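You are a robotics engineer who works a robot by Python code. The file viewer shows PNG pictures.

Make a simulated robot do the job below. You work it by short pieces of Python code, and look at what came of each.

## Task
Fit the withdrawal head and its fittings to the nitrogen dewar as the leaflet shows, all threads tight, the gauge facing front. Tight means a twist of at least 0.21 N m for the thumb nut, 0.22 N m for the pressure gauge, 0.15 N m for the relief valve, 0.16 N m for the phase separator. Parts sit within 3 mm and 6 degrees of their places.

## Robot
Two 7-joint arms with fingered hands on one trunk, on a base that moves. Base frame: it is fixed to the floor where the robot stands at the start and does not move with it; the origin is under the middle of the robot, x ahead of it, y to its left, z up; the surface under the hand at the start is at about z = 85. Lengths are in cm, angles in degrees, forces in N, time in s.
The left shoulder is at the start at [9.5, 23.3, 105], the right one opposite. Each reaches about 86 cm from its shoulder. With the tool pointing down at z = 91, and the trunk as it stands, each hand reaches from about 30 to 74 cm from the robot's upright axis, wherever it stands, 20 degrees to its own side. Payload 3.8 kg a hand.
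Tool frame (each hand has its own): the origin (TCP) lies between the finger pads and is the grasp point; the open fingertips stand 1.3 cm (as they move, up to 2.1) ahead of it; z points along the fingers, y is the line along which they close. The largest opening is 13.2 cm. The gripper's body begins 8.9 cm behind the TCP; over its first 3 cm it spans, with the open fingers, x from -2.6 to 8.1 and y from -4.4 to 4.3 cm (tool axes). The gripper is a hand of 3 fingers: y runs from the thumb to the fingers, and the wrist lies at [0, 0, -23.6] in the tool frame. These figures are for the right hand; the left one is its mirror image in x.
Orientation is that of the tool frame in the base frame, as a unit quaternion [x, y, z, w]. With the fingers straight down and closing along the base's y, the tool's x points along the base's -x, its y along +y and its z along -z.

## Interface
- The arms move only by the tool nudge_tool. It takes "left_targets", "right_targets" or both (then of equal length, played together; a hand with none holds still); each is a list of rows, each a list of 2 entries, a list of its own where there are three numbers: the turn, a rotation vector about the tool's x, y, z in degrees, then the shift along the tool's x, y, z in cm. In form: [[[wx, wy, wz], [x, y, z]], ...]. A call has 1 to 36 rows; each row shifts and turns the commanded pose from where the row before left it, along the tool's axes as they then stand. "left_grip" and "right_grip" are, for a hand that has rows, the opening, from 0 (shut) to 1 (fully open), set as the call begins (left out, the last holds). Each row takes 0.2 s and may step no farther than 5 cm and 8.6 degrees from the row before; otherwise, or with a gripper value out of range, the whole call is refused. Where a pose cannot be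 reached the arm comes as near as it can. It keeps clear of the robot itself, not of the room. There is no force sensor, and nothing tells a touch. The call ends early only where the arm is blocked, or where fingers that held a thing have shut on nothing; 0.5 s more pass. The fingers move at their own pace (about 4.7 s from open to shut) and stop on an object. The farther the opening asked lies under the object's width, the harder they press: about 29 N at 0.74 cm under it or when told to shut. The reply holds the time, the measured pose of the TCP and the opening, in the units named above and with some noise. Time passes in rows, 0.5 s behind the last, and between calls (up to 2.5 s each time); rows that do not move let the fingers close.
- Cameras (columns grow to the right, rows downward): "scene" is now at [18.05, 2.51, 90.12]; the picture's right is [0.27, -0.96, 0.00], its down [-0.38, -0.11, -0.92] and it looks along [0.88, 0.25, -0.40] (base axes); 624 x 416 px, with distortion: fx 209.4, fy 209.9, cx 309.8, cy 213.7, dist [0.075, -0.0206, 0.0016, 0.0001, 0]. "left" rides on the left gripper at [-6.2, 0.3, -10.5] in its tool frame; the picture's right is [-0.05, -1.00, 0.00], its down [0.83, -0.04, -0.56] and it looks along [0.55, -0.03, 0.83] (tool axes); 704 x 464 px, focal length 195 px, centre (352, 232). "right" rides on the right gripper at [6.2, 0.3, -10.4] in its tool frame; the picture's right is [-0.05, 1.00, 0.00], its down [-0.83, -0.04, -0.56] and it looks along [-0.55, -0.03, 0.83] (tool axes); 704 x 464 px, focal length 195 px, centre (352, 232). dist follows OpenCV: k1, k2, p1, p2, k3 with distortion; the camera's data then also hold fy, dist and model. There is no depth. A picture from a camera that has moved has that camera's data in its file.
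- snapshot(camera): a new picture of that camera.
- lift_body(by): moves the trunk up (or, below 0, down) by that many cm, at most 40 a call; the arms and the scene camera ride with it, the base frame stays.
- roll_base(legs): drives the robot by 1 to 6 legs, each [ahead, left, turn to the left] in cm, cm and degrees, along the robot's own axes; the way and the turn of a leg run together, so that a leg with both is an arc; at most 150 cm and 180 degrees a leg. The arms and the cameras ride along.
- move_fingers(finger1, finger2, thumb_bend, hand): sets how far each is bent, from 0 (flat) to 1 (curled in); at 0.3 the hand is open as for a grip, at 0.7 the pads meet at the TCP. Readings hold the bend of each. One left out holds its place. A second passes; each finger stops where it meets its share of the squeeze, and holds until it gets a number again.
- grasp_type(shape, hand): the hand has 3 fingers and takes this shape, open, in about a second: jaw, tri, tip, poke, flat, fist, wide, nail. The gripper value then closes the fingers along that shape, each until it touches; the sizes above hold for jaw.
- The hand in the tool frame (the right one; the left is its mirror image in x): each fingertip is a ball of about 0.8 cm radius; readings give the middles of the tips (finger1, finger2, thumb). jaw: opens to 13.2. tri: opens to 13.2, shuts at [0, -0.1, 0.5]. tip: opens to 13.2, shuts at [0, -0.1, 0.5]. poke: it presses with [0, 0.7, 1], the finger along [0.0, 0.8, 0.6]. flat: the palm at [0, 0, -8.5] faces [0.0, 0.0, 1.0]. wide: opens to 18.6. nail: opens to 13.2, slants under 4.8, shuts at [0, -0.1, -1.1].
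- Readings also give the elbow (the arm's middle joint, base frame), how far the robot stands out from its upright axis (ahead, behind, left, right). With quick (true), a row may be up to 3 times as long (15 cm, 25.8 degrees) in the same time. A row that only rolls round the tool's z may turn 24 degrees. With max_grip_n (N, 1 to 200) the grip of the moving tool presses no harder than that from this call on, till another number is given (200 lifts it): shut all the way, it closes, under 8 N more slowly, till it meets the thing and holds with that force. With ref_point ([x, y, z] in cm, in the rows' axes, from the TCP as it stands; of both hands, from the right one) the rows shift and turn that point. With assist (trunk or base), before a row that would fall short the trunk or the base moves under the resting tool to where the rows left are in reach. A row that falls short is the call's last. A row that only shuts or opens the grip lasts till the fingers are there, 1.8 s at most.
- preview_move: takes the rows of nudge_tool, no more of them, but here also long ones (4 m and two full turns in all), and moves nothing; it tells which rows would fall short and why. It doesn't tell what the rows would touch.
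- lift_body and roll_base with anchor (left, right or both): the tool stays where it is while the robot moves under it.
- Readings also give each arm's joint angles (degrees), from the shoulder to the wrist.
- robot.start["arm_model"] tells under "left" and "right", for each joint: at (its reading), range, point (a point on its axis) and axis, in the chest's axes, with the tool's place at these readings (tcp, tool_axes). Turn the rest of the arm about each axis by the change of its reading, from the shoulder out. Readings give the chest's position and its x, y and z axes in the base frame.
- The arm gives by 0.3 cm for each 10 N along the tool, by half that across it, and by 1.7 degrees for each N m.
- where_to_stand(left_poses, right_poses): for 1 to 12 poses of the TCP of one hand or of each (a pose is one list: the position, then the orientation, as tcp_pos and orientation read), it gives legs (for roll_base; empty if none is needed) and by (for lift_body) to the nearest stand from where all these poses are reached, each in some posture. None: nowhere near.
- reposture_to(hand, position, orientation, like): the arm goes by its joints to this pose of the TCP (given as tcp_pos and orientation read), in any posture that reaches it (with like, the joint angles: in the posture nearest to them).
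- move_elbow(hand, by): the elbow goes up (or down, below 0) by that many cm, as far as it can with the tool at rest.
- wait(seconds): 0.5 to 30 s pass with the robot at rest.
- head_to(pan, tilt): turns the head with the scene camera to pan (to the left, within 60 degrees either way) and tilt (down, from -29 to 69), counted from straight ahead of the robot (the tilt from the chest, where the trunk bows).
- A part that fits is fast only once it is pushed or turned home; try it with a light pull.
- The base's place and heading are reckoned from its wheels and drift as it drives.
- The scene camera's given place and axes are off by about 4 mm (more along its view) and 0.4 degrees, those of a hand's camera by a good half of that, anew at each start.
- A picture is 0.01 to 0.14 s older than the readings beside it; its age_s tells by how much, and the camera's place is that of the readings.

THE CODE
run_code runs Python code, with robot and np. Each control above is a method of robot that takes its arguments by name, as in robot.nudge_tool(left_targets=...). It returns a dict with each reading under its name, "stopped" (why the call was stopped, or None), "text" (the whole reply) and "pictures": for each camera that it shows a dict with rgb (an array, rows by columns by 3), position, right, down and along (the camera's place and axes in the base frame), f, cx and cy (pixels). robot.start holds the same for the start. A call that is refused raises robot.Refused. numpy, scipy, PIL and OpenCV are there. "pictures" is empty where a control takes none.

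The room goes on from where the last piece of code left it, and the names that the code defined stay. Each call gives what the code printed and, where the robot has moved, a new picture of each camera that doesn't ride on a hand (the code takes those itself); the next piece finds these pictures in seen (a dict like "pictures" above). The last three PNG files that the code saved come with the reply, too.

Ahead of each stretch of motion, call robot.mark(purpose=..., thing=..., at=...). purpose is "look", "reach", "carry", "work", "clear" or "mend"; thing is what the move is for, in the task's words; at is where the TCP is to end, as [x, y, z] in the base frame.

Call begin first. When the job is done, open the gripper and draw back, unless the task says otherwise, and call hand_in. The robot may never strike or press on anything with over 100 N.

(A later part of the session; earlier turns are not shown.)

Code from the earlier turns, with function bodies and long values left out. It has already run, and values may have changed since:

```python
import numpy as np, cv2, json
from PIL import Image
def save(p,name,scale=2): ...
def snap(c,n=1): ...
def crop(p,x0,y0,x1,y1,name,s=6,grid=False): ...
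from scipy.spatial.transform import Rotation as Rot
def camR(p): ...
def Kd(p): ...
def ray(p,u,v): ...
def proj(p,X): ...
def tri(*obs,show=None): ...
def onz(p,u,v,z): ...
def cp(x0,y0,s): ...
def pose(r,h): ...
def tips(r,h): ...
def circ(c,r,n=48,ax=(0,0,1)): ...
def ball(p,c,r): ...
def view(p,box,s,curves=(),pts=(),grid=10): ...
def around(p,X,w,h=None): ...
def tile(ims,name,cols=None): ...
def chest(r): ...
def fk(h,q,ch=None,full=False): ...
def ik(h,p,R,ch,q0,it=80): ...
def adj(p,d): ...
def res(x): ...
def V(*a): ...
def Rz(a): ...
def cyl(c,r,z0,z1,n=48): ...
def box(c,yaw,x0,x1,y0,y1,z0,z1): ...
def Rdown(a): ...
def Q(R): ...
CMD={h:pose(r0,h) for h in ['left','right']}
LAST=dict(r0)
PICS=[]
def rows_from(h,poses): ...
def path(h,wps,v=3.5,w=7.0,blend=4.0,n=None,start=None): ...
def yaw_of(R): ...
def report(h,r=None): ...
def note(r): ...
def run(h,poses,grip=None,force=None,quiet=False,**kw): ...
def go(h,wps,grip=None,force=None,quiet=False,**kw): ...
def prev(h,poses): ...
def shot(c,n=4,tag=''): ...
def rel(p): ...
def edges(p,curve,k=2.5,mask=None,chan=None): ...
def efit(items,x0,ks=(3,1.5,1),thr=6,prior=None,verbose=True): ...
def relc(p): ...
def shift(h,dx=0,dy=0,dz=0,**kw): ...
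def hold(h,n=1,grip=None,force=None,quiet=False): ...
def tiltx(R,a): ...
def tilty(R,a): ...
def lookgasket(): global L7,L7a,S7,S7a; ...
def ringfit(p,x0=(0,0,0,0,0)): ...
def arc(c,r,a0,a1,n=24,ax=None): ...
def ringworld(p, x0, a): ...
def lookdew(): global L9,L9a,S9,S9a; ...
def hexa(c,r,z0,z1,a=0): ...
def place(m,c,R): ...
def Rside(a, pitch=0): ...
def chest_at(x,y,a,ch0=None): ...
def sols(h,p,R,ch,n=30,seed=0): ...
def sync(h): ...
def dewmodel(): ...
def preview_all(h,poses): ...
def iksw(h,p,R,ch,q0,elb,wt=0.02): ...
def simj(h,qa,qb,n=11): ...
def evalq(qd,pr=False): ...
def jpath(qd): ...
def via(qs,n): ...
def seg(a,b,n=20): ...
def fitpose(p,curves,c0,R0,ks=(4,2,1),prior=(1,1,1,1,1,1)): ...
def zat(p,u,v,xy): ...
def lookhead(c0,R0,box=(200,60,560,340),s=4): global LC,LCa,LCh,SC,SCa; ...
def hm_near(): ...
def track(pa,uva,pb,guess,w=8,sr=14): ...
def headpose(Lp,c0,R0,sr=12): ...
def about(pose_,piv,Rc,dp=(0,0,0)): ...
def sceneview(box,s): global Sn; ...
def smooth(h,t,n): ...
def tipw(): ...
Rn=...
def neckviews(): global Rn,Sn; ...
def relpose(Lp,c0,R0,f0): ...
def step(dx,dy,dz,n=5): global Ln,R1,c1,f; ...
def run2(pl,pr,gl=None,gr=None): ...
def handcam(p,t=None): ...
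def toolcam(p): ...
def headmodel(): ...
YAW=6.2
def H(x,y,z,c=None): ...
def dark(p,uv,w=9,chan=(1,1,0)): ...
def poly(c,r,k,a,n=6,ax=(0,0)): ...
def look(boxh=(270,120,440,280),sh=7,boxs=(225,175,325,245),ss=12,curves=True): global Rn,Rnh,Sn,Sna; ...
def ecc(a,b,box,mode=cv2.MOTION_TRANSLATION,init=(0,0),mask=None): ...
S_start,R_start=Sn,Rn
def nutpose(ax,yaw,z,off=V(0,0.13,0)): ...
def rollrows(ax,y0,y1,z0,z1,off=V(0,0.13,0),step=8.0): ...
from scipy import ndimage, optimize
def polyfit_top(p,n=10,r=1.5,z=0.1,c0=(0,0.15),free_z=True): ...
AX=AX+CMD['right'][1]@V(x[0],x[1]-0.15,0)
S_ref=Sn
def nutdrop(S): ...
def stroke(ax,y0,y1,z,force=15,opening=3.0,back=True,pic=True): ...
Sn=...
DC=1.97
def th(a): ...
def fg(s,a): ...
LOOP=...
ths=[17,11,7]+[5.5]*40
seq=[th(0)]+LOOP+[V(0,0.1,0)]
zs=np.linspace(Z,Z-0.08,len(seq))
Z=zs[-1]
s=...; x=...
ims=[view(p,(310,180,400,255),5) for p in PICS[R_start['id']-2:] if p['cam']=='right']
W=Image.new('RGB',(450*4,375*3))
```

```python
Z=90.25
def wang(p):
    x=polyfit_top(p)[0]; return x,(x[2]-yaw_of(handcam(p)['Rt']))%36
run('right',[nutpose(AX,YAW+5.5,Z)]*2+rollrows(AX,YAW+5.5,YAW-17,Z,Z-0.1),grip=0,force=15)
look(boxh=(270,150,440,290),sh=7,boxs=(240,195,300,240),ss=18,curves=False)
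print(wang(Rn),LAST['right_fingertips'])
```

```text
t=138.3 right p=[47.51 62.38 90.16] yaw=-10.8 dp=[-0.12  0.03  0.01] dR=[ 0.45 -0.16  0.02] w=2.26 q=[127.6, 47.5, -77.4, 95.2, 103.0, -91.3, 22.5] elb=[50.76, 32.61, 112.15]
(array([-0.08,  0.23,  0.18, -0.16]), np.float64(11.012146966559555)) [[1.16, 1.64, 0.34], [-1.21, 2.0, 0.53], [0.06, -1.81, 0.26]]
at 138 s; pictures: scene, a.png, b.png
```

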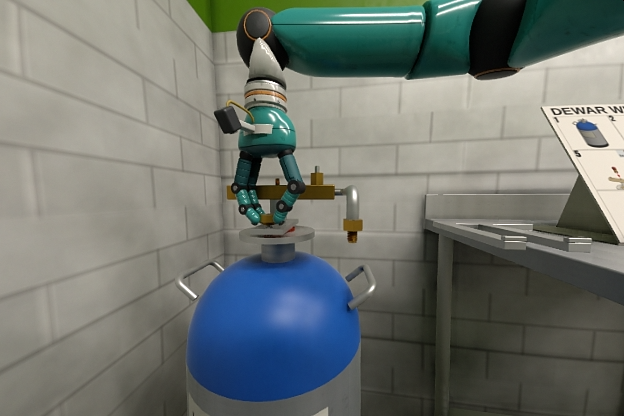

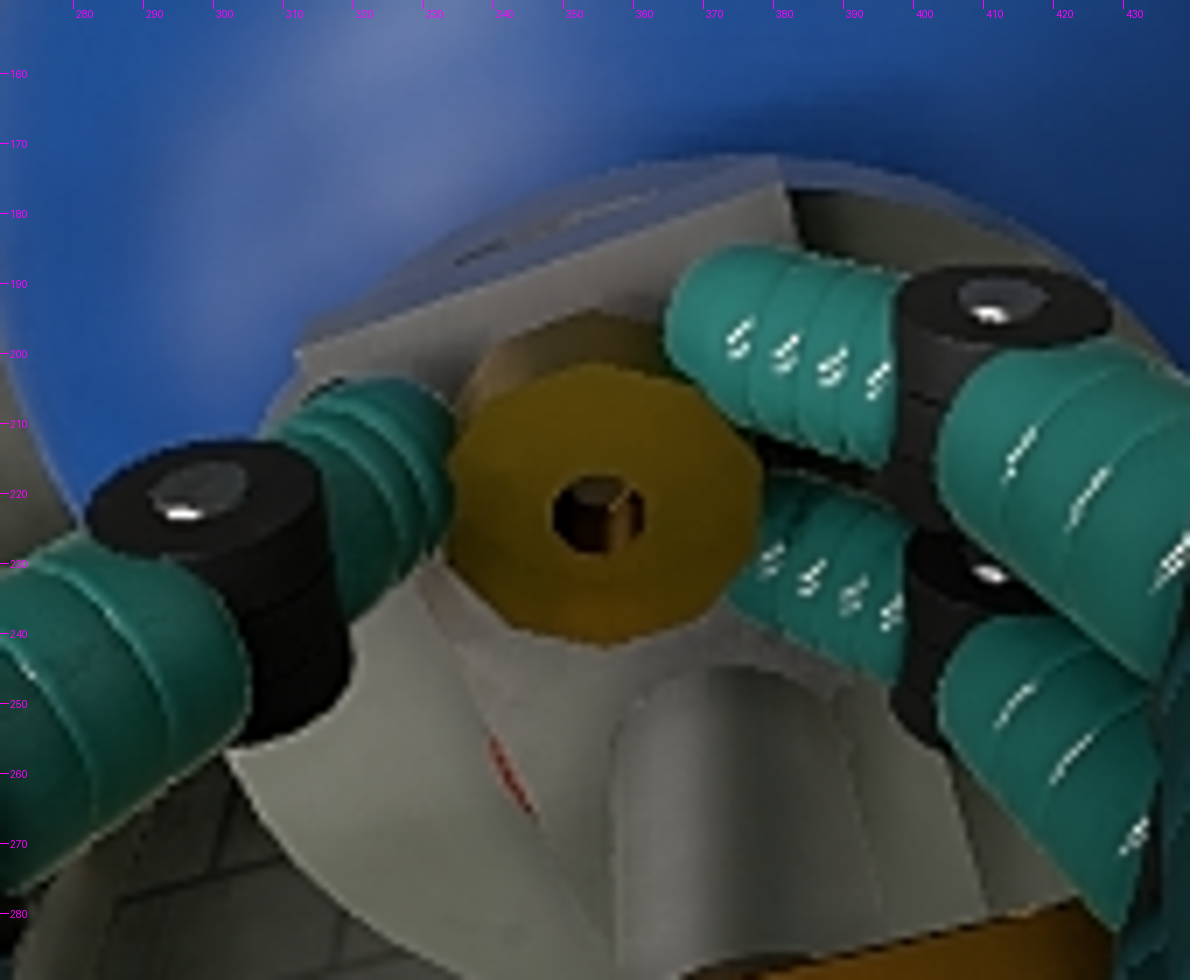

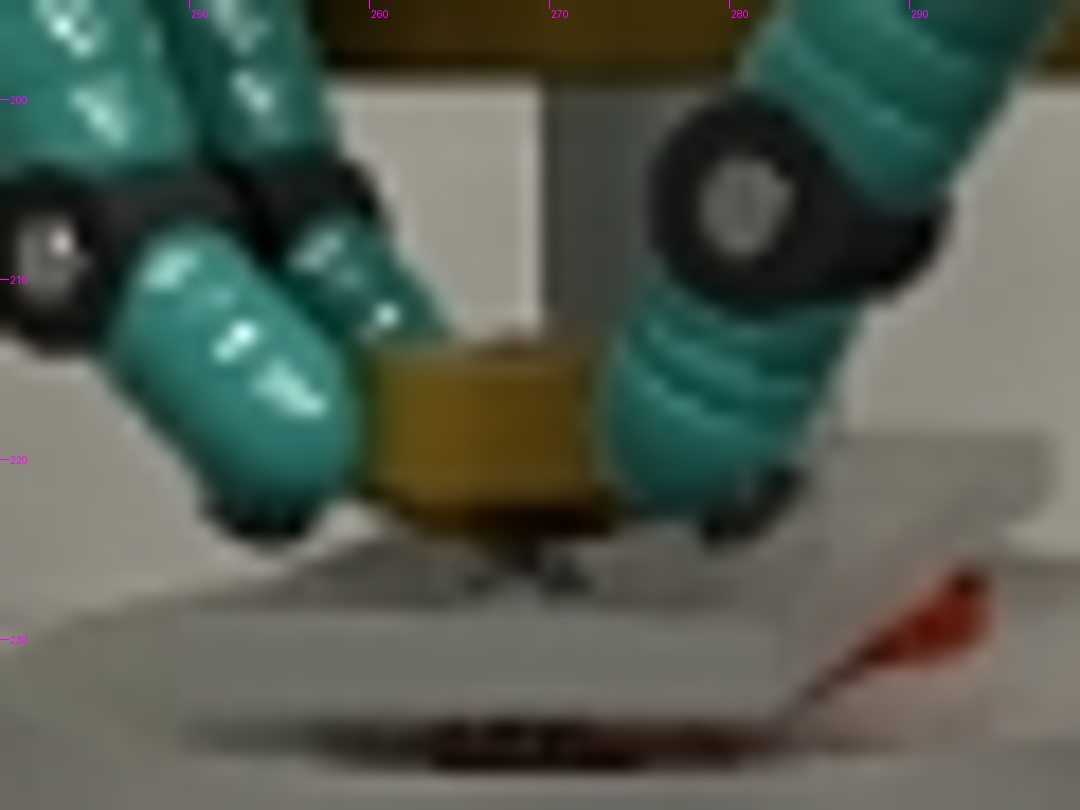

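```python
PN=nutpose(AX,YAW+3,0)[0]; PN=PN+V(0.04,0.05,0); print(PN)
def rr(P,y0,y1,z):
    s=np.sign(y1-y0); ya=y0+s*6; n=int(np.ceil(abs(y1-ya)/20)); p=V(P[0],P[1],z)
    return [CMD['right'],(p,Rdown(ya))]+[(p,Rdown(ya+(y1-ya)*(i+1)/n)) for i in range(n)]
def rows_from(h,poses):
    p,R=CMD[h]; rows=[]
    for q,Rq in poses:
        a=np.degrees(Rot.from_matrix(R.T@Rq).as_rotvec()); b=R.T@(q-p); a[abs(a)<1e-7]=0; b[abs(b)<1e-7]=0
        rows.append([a.tolist(),b.tolist()]); p,R=q,Rq
    return rows
def back(P,y1,y0,z,op=2.8): run('right',rr(P,y1,y0,z),grip=op,quiet=True)
def fwd(P,y0,y1,z,f=15): run('right',rr(P,y0,y1,z),grip=0,force=f,quiet=True)
Y0,Y1=YAW+23,YAW-17
Z=90.27
back(PN,Y1,Y0,Z)
for i in range(5):
    fwd(PN,Y0,Y1,Z-0.12); Z-=0.012
    back(PN,Y1,Y0,Z)
    p=shot('right',1); S=shot('scene',1); print(LAST['t'],wang(p),nutdrop(S))
look(boxh=(270,150,440,290),sh=7,boxs=(240,195,300,240),ss=18,curves=False)
```

```text
[47.71 62.4   0.  ]
143.9 (array([-0.08,  0.1 ,  4.58,  0.01]), np.float64(11.129736969157197)) 0.018409142127403848
146.9 (array([-0.09,  0.14, 10.26,  0.03]), np.float64(17.166945851385055)) 0.035841721754807696
150.5 (array([-0.1 ,  0.11, 12.4 , -0.04]), np.float64(18.918044255492045)) 0.051710862379807696
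153.9 (array([-0.06,  0.12, 19.65, -0.09]), np.float64(26.474517068206932)) 0.044600266676682696
157.2 (array([-0.05,  0.11, 22.36,  0.08]), np.float64(29.308116062811113)) 0.08543748121995193
at 157 s; pictures: scene, a.png, b.png
```

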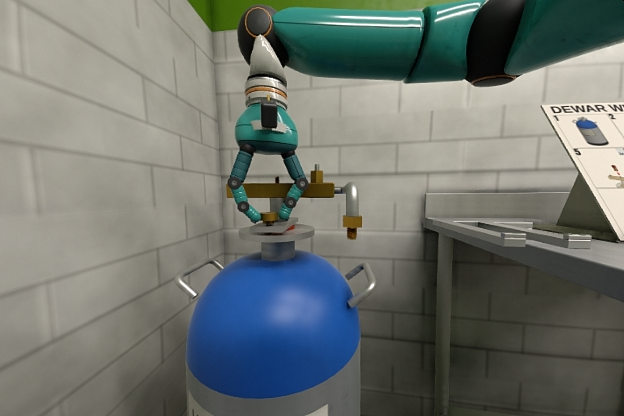

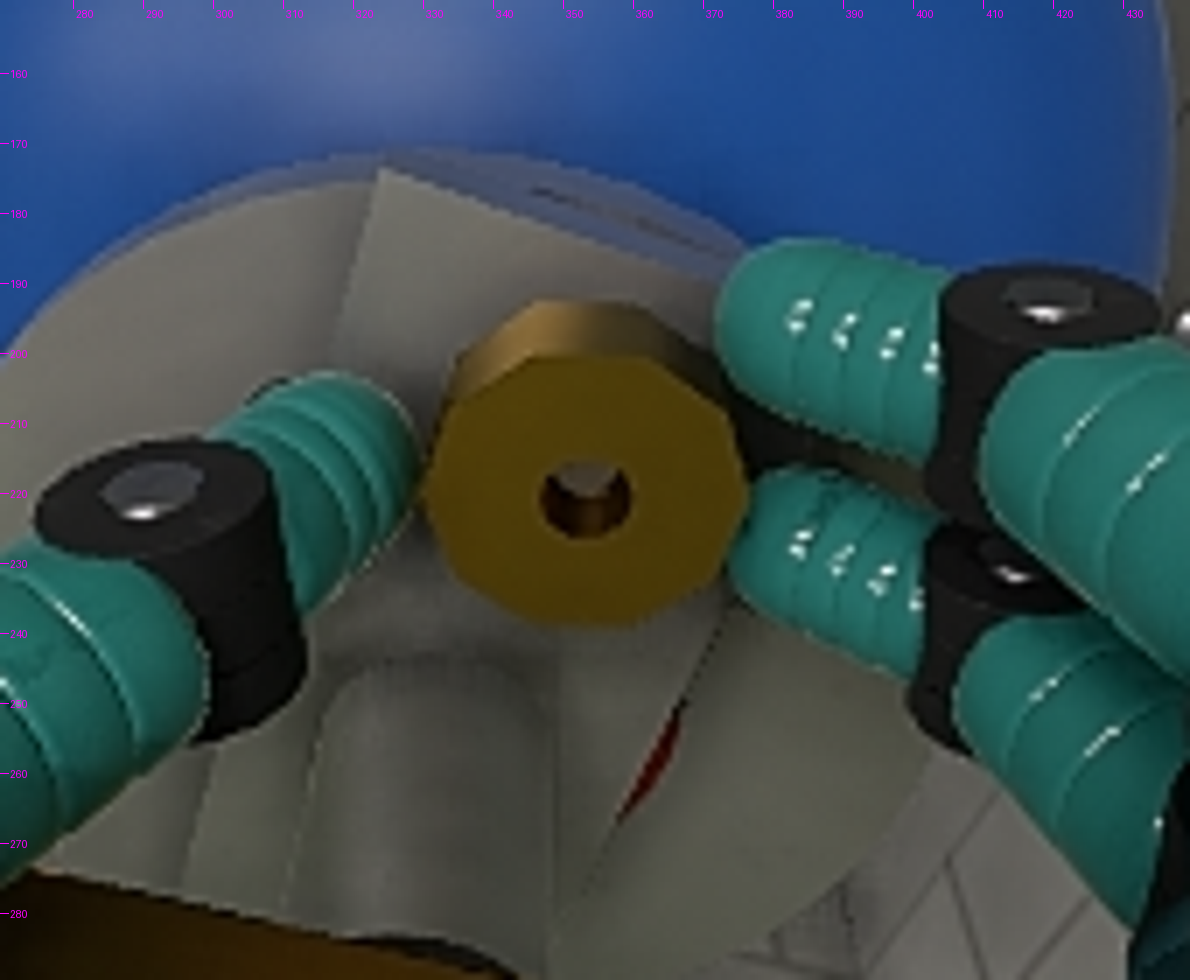

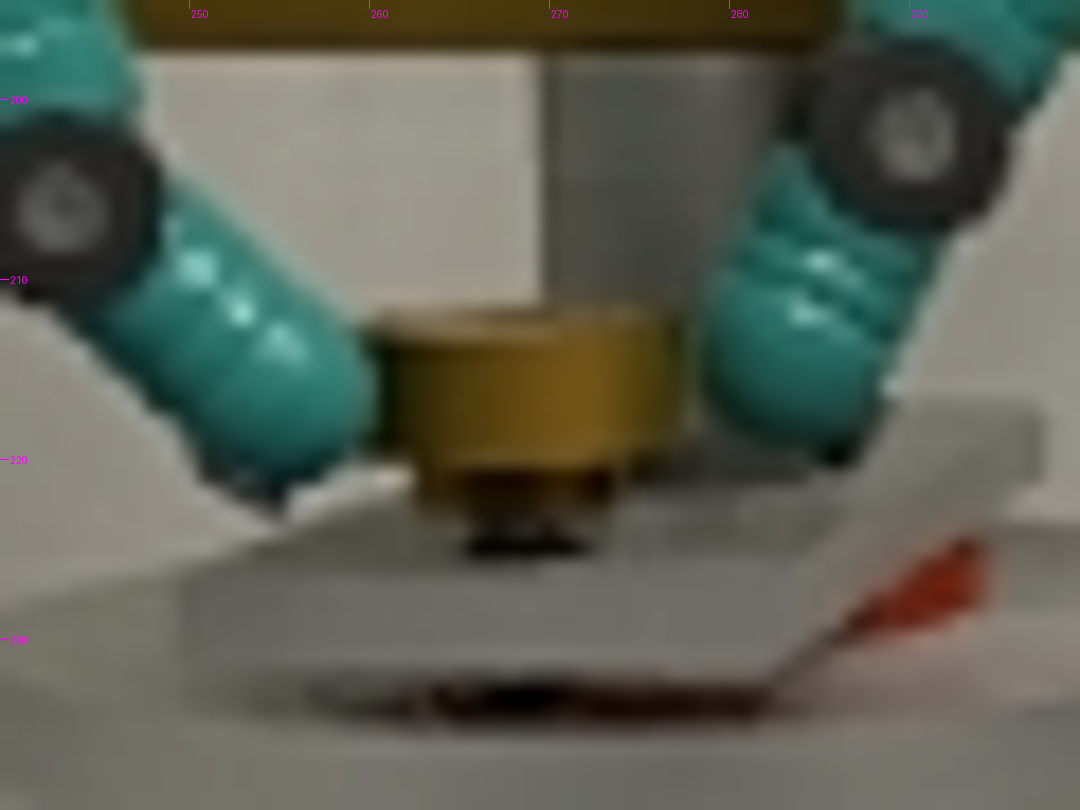

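```python
print(LAST['right_fingertips'])
AX=PN+Rdown(Y0)@V(-0.06,0.11,0); print(AX)
DC=1.72; TY=2.25
def th(a,d=None): d=d or DC; return V(d*np.sin(np.radians(a)),-TY+d*np.cos(np.radians(a)),0)
def fg(s,a,d=None): d=d or DC; return V(1.2*s+d*np.sin(np.radians(a)),TY-d*np.cos(np.radians(a)),0)
seq=[th(8,2.3),th(22,2.25),th(38,2.1),th(42),th(28),th(12),th(-4),th(-20),th(-36),th(-52),th(-64)]
ths=[16,9.5,5.5]+[5.5]*40
Z=90.17
run('right',[nutpose(AX,YAW+t,Z,c) for t,c in zip(ths,seq)])
look(boxh=(270,150,440,290),sh=7,boxs=(240,195,300,240),ss=18,curves=False)
x,s,P=polyfit_top(Rn,c0=(-1.75,-1.4)); print(x,s,(x[2]-yaw_of(Rnh['Rt']))%36, LAST['right_fingertips'])
view(toolcam(Rn),(270,150,440,290),7,[P]).save('a.png')
```

```text
[[1.16, 2.11, 0.47], [-1.23, 2.21, 0.66], [0.07, -2.24, 0.39]]
[47.71 62.53  0.  ]
t=159.9 right p=[45.72 63.54 90.07] yaw=11.3 dp=[-0.17 -0.14 -0.1 ] dR=[-0.02  0.23 -0.45] w=2.8 q=[128.1, 44.9, -75.9, 94.8, 103.2, -92.7, 3.1] elb=[50.19, 34.1, 111.63]
[-1.66 -1.3  30.03 -0.07] 32.632913183768665 18.773362522816278 [[1.22, 2.22, 0.5], [-1.23, 2.21, 0.66], [0.07, -2.24, 0.39]]
at 160 s; pictures: scene, b.png, a.png
```

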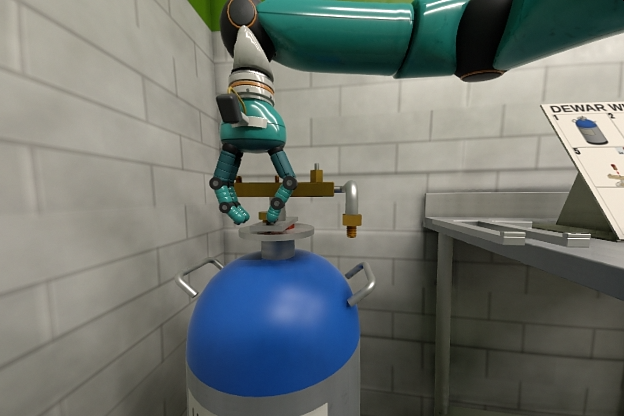

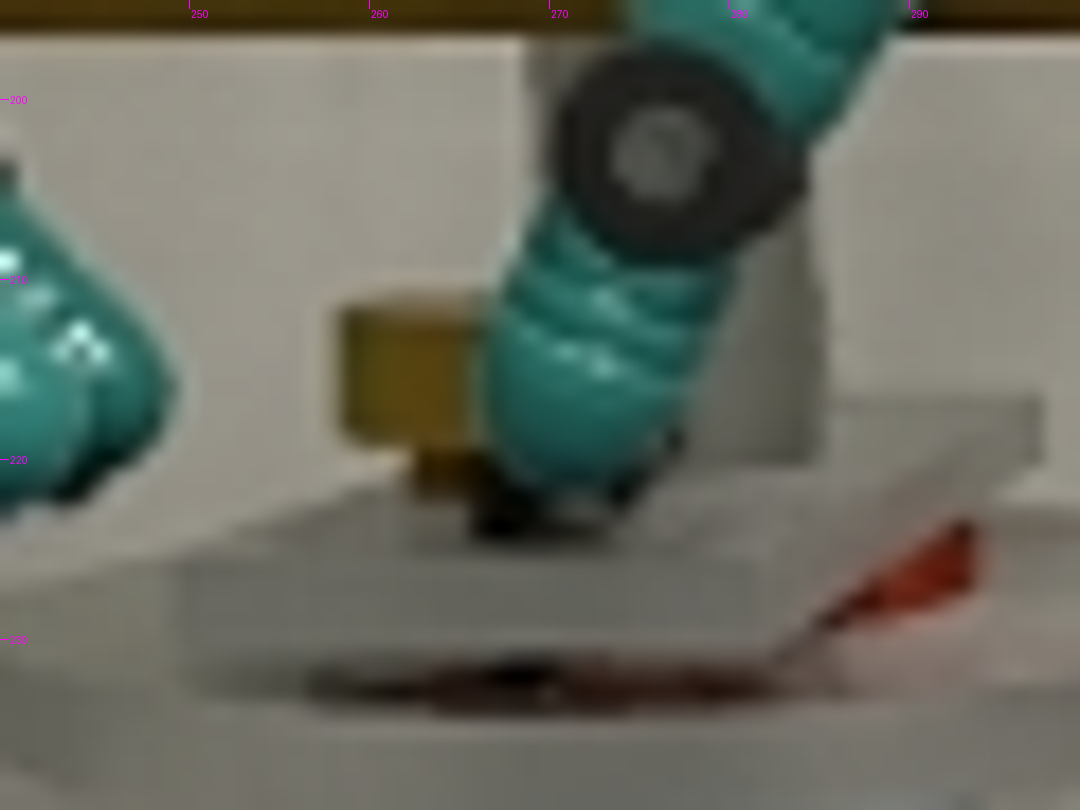

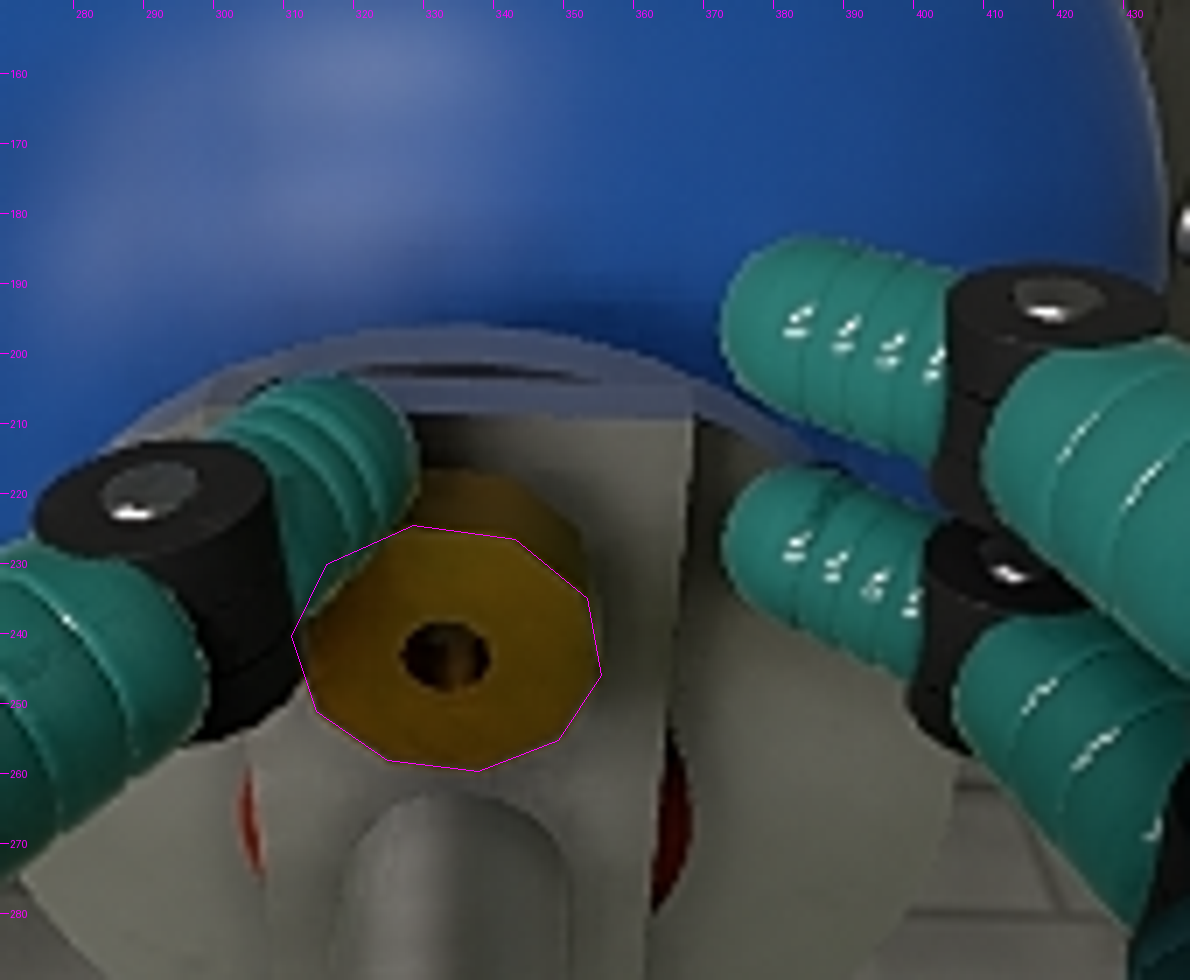

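```python
FING=[V(-2.05,-1.2,0),V(-2.2,0.0,0),fg(-1,-32),fg(-1,-14),fg(-1,5),fg(-1,23),V(0,0.85,0),fg(1,-23),fg(1,-4),fg(1,14)]
TH1=[V(1.7,-0.1,0),V(1.72,-1.0,0),th(58),th(40),th(20),th(0)]
TH2=[th(-18),th(-36),th(-52),th(-66)]
def rollseq(ax,yaw,seq,z0,z1):
    run('right',[nutpose(ax,yaw,z,c) for z,c in zip(np.linspace(z0,z1,len(seq)),seq)])
rollseq(AX,YAW+5.5,FING+TH1+[V(0,0.1,0)],Z,Z-0.08); Z-=0.08
look(boxh=(270,150,440,290),sh=7,boxs=(240,195,300,240),ss=18,curves=False)
def nutdrop(S):
    a=ecc(S_ref,S,(238,229,318,262),init=(0,-4))[0]; b=ecc(S_ref,S,(263,211,277,226),init=(a[0],a[1]+1))[0]; return (b-a)[1]/6.5
print(wang(Rn),nutdrop(Sn), Sn['position'], LAST['chest position'])
```

```text
t=163.5 right p=[47.65 62.6  90.19] yaw=11.5 dp=[-0.08  0.17  0.1 ] dR=[ 0.11  0.01 -0.22] w=2.65 q=[127.3, 47.2, -75.7, 94.5, 102.6, -92.9, 0.0] elb=[50.66, 32.49, 111.44]
(array([ 0.04,  0.13, 23.85, -0.09]), np.float64(12.274496059167165)) 0.13446749173677885 [18.22 49.32 92.63] [5.55, 45.43, 103.52]
at 164 s; pictures: scene, a.png, b.png
```

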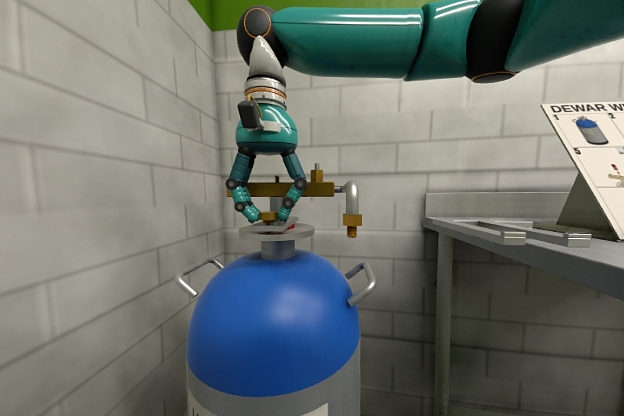

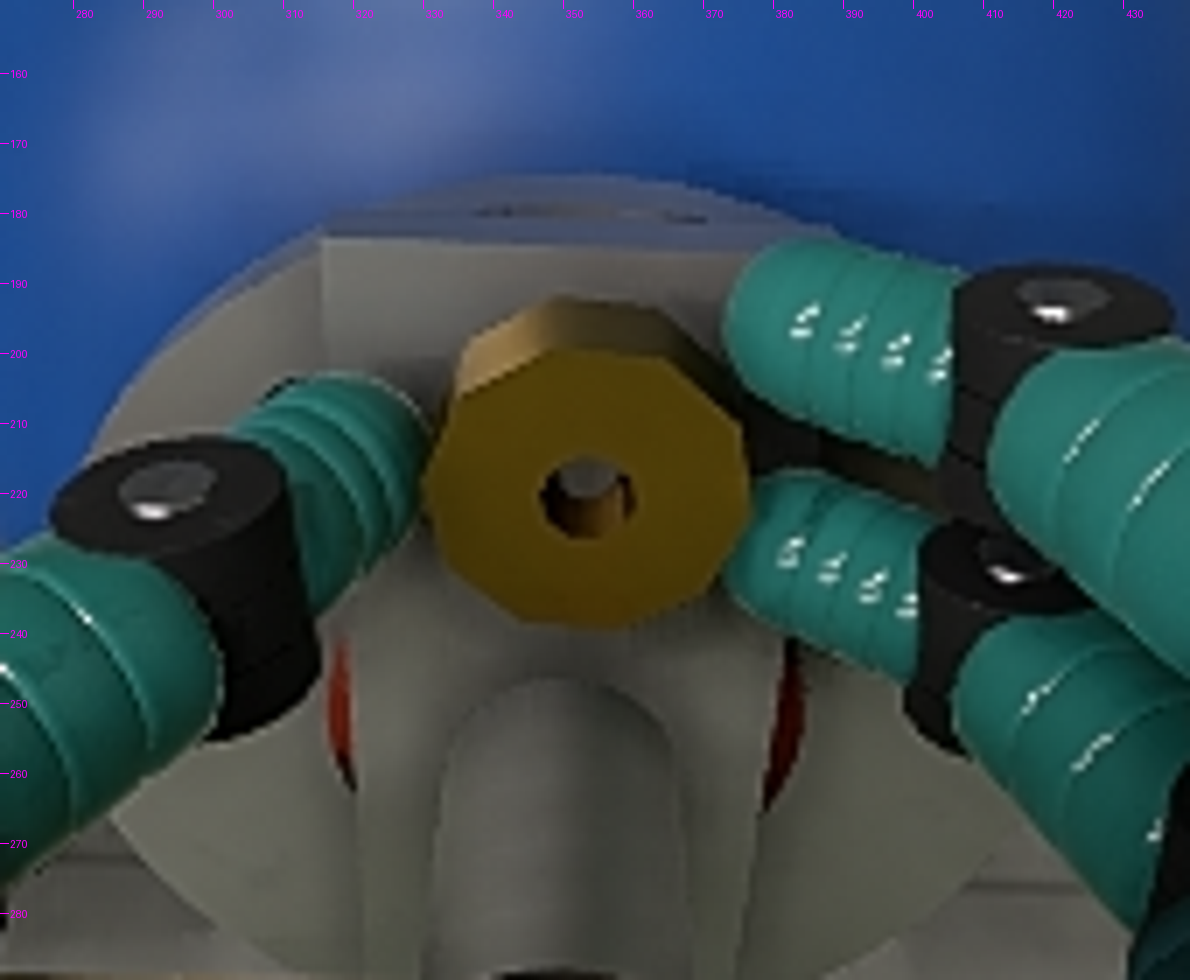

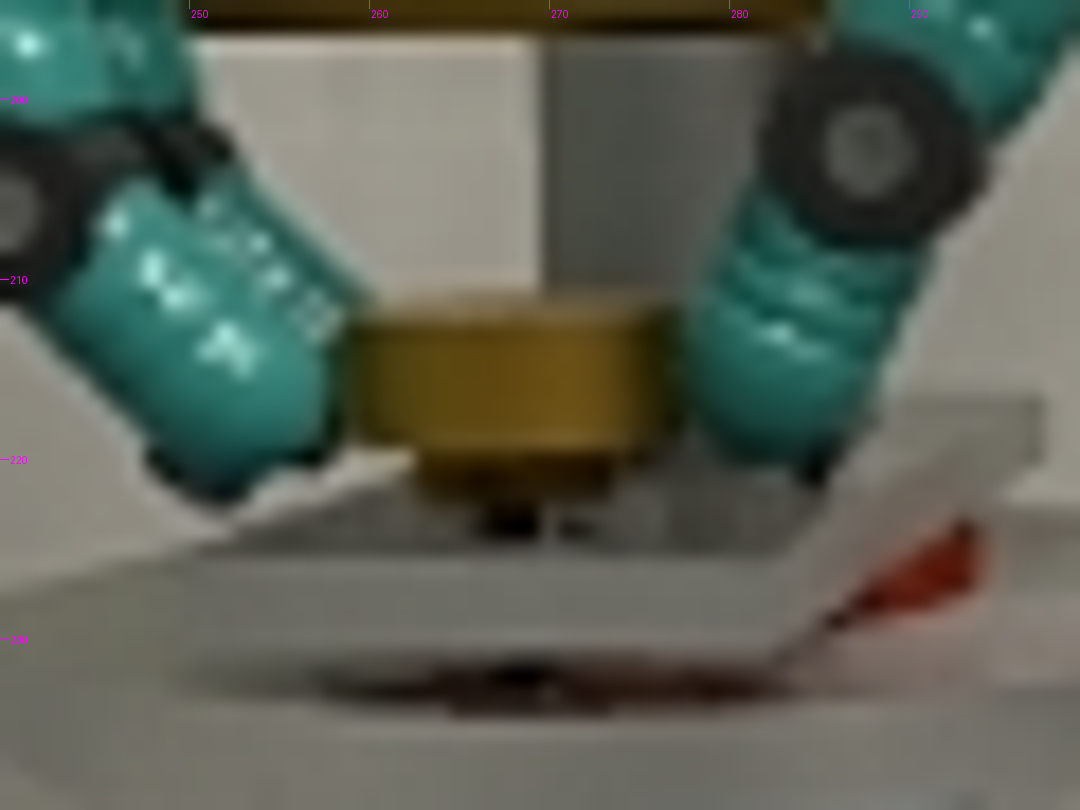

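```python
CYC=TH2+FING+TH1
rollseq(AX,YAW+5.5,[th(0)]+CYC+CYC+[V(0,0.1,0)],Z-0.05,Z-0.17); Z-=0.17
look(boxh=(270,150,440,290),sh=7,boxs=(240,195,300,240),ss=18,curves=False)
print(wang(Rn),nutdrop(Sn), Sn['position'], LAST['chest position'],LAST['right_fingertips'])
```

```text
t=172.8 right p=[47.76 62.47 90.24] yaw=11.5 dp=[0.03 0.04 0.32] dR=[ 0.    0.   -0.22] w=2.77 q=[126.6, 47.1, -74.9, 94.4, 102.2, -93.6, 0.0] elb=[50.75, 32.77, 111.01]
(array([ 0.09,  0.16, 26.8 ,  0.12]), np.float64(15.20165675914462)) 0.2743107722355769 [18.23 49.33 92.67] [5.54, 45.44, 103.56] [[1.21, 2.24, 0.46], [-1.23, 2.18, 0.51], [-0.03, -2.16, 0.37]]
at 173 s; pictures: scene, a.png, b.png
```

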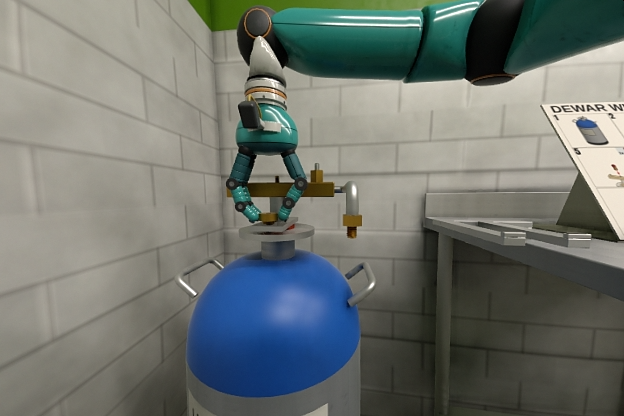

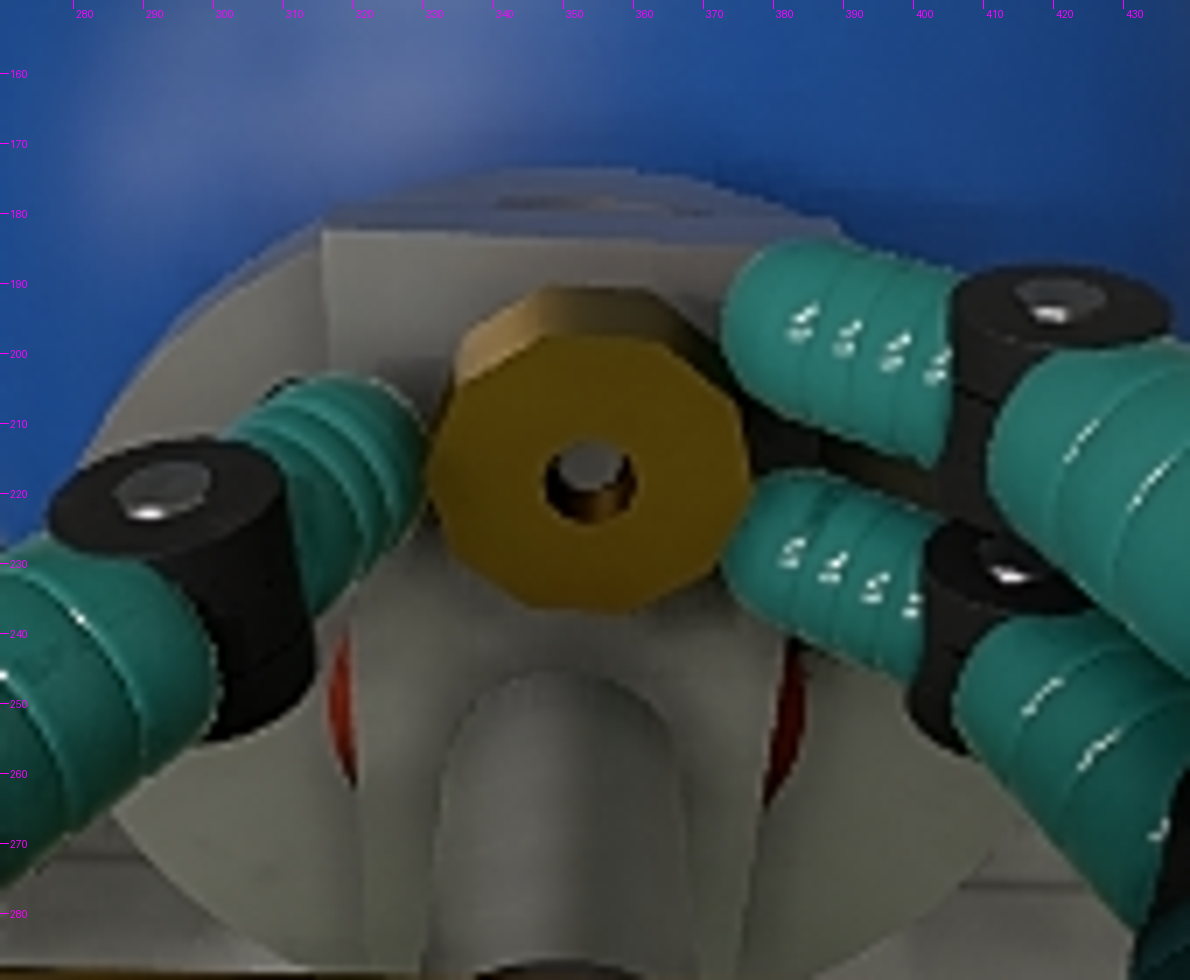

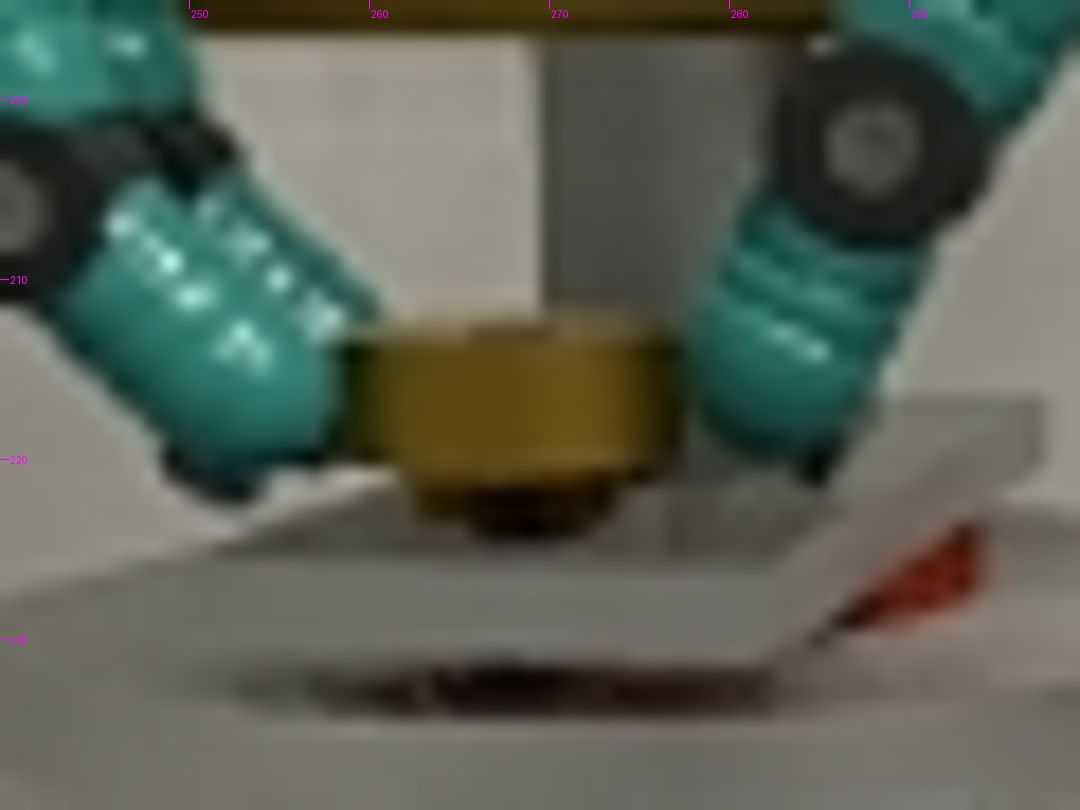

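```python
rollseq(AX,YAW+5.5,[th(0)]+CYC+CYC+[V(0,0.15,0)],Z,Z-0.03); Z-=0.03
look(boxh=(270,150,440,290),sh=7,boxs=(240,195,300,240),ss=18,curves=False)
print(wang(Rn),nutdrop(Sn), Sn['position'], LAST['chest position'],LAST['right_fingertips'])
```

```text
t=182.1 right p=[47.7  62.42 90.21] yaw=11.5 dp=[-0.04  0.04  0.32] dR=[ 0.11  0.01 -0.22] w=2.73 q=[127.0, 47.3, -75.5, 94.6, 102.5, -93.1, 0.0] elb=[50.83, 32.58, 111.46]
(array([ 0.  ,  0.19, 15.61,  0.18]), np.float64(4.03699061500669)) 0.38678213266225964 [18.23 49.34 92.7 ] [5.51, 45.44, 103.57] [[1.14, 2.28, 0.55], [-1.25, 2.22, 0.44], [0.02, -2.11, 0.43]]
at 182 s; pictures: scene, a.png, b.png
```

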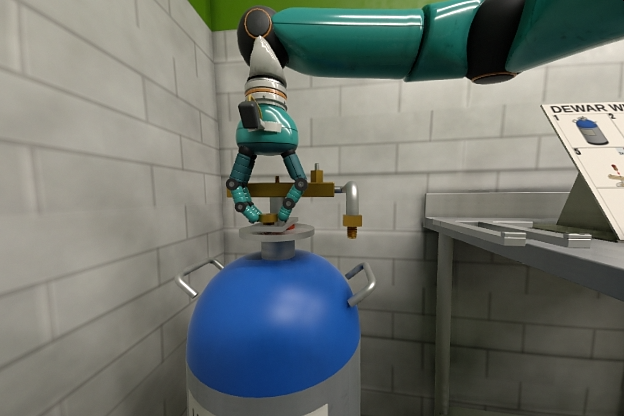

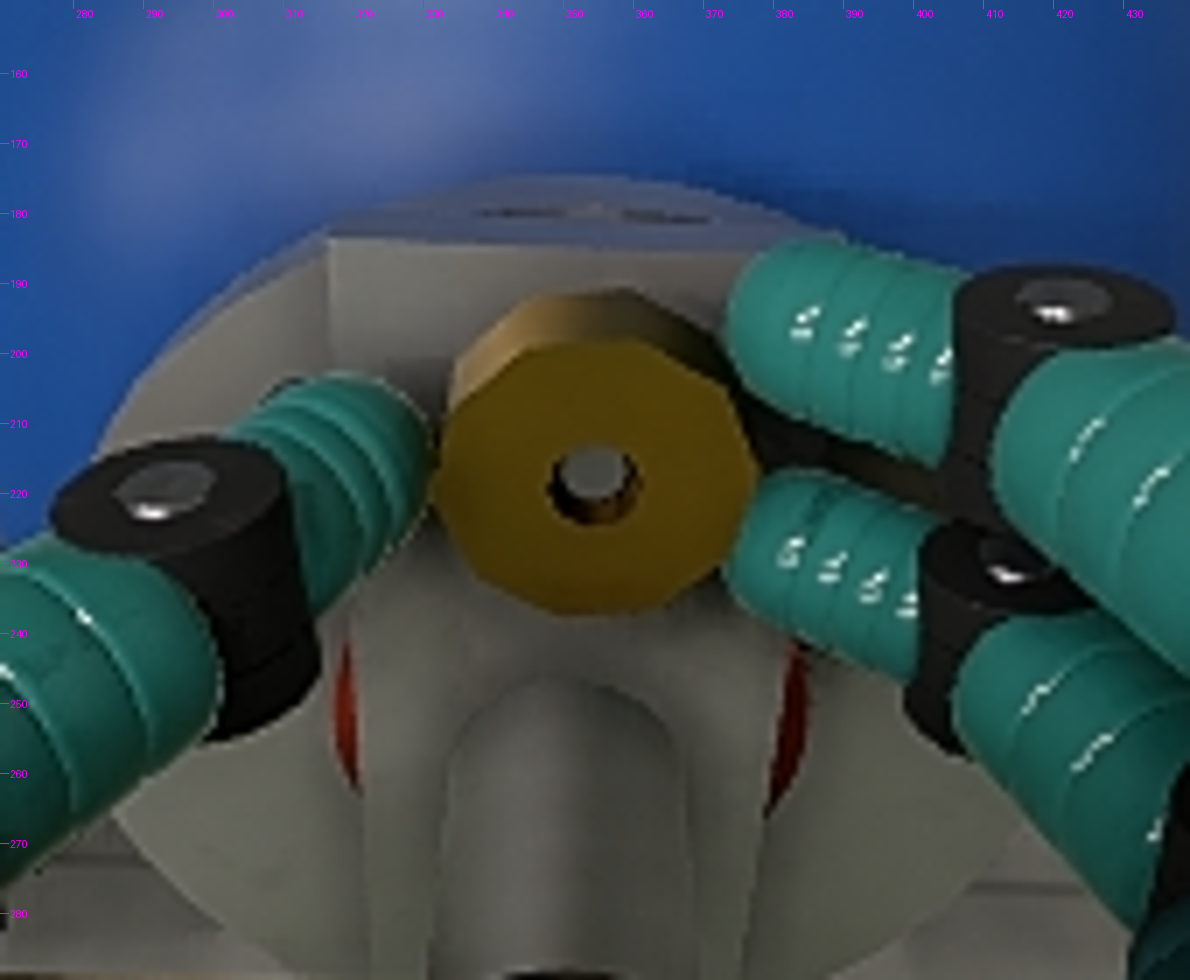

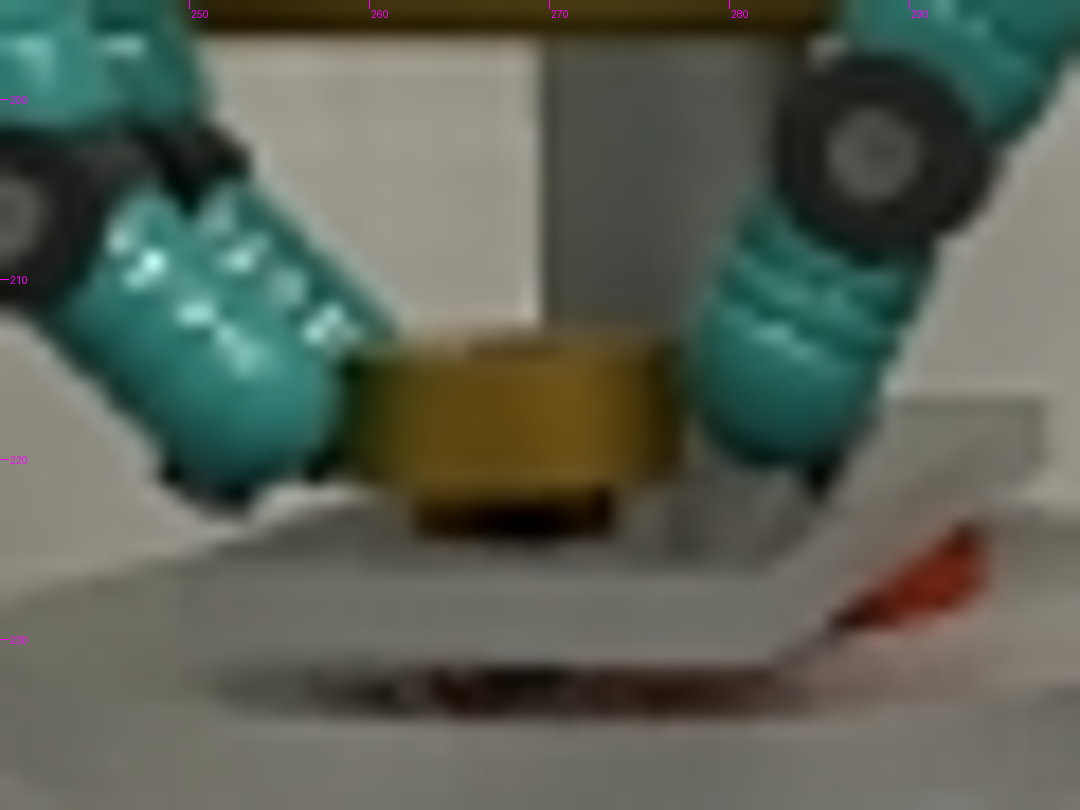

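```python
Z-=0.12
rollseq(AX,YAW+5.5,[th(0)]+CYC+[V(0,0.15,0)],Z,Z-0.03); Z-=0.03
look(boxh=(270,150,440,290),sh=7,boxs=(240,195,300,240),ss=18,curves=False)
print(wang(Rn),nutdrop(Sn), Sn['position'], LAST['chest position'],LAST['right_fingertips'])
```

```text
t=187.1 right p=[47.8  62.24 90.  ] yaw=11.5 dp=[ 0.06 -0.14  0.26] dR=[ 0.    0.   -0.22] w=2.91 q=[126.2, 47.3, -74.9, 94.6, 102.0, -93.4, -0.1] elb=[51.08, 32.94, 111.2]
(array([0.12, 0.3 , 4.58, 0.13]), np.float64(29.108211083265797)) 0.423980712890625 [18.24 49.35 92.8 ] [5.46, 45.29, 103.76] [[1.14, 2.28, 0.55], [-1.25, 2.22, 0.44], [0.03, -2.2, 0.41]]
at 187 s; pictures: scene, a.png, b.png
```

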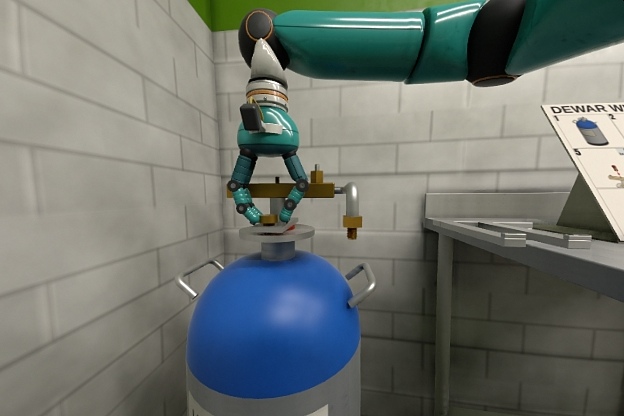

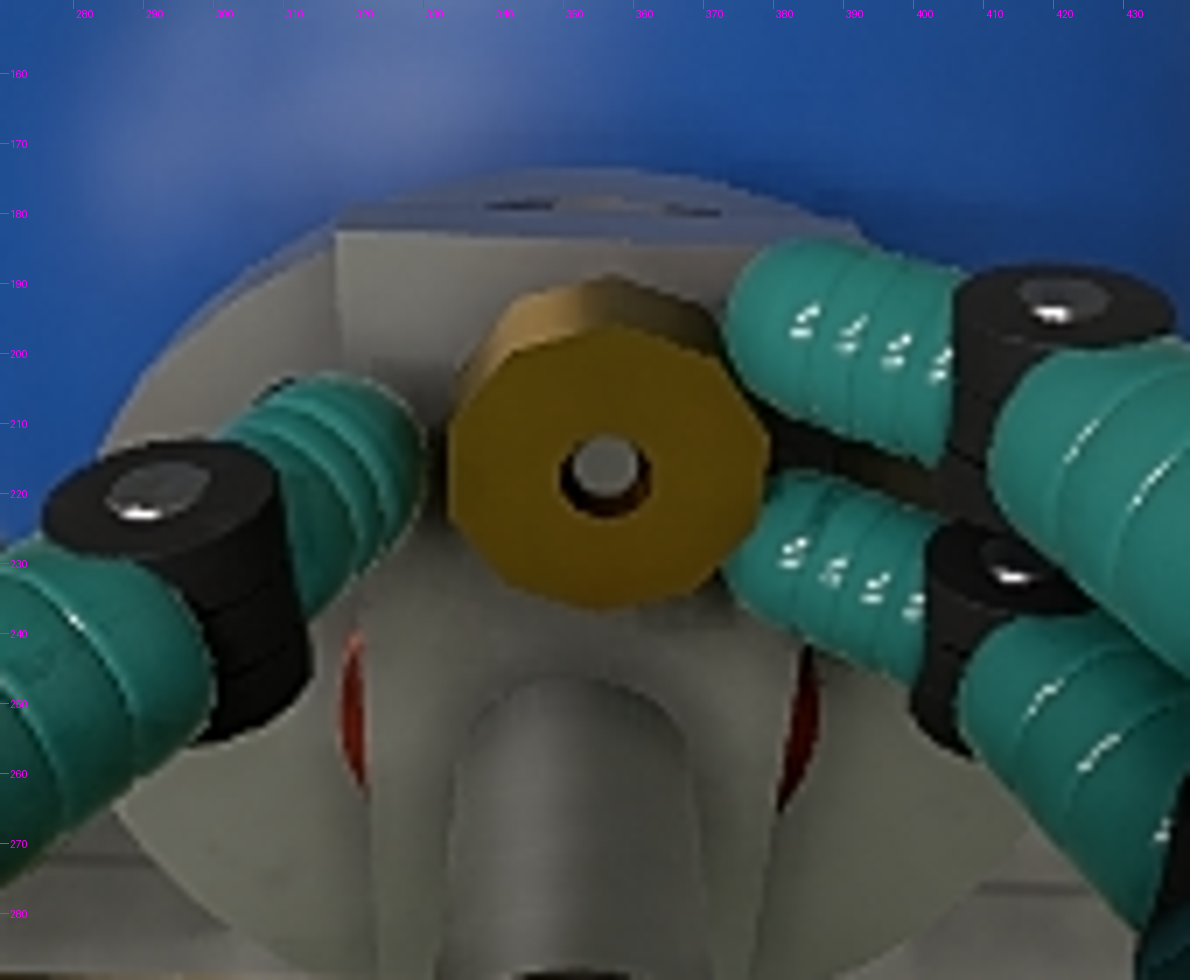

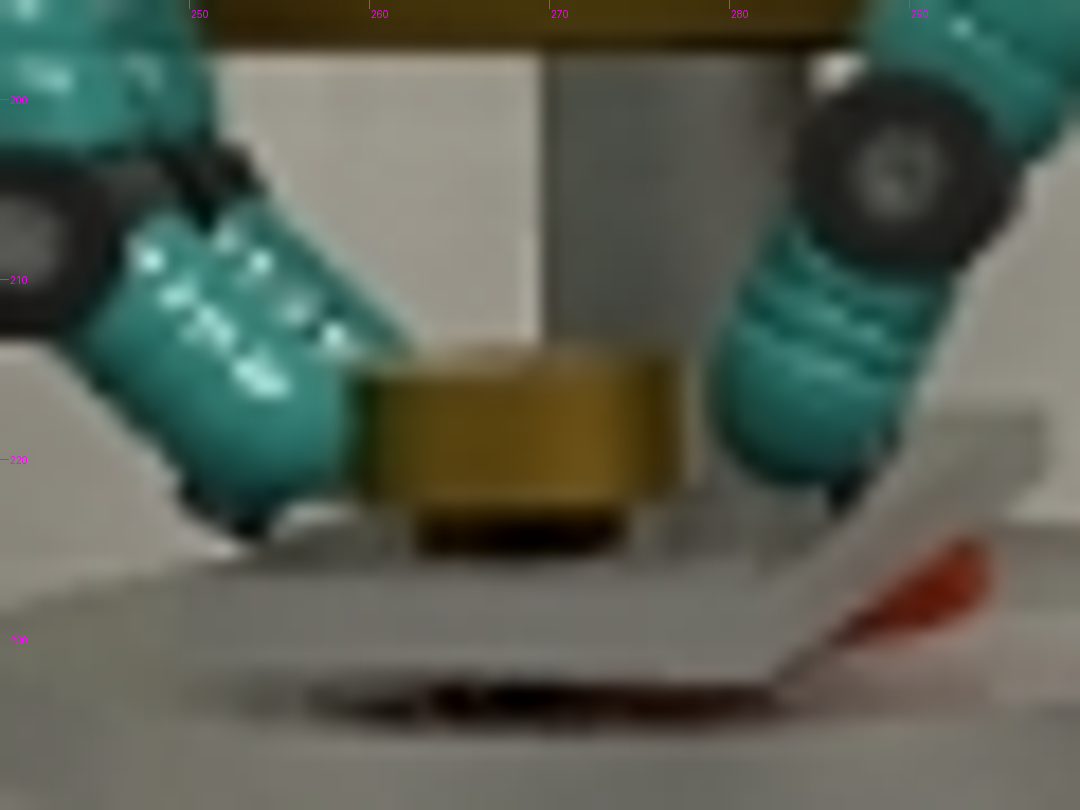

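```python
x=wang(Rn)[0]; AX=CMD['right'][0]+CMD['right'][1]@V(x[0],x[1],0); PN=nutpose(AX,YAW+3,0,V(0.03,0.17,0))[0]
Z-=0.05
run('right',[(V(PN[0],PN[1],Z),Rdown(YAW+5.5))]*3+[(V(PN[0],PN[1],Z),Rdown(YAW+t)) for t in (1,-5,-11,-17)],grip=0,force=200)
look(boxh=(270,150,440,290),sh=7,boxs=(240,195,300,240),ss=18,curves=False)
print(wang(Rn),LAST['right_fingertips'],yaw_of(Rnh['Rt'])-yaw_of(CMD['right'][1]))
```

```text
t=188.9 right p=[47.65 62.48 89.9 ] yaw=-10.8 dp=[ 0.03 -0.01  0.21] dR=[ 0.23 -0.02  0.02] w=2.42 q=[127.3, 47.5, -76.5, 95.0, 102.7, -92.0, 22.4] elb=[50.59, 32.64, 112.08]
(array([0.04, 0.25, 5.82, 0.01]), np.float64(16.61622579503645)) [[1.2, 1.8, 0.47], [-1.19, 1.91, 0.31], [-0.04, -1.83, 0.25]] -0.0006936090381959303
at 189 s; pictures: scene, a.png, b.png
```

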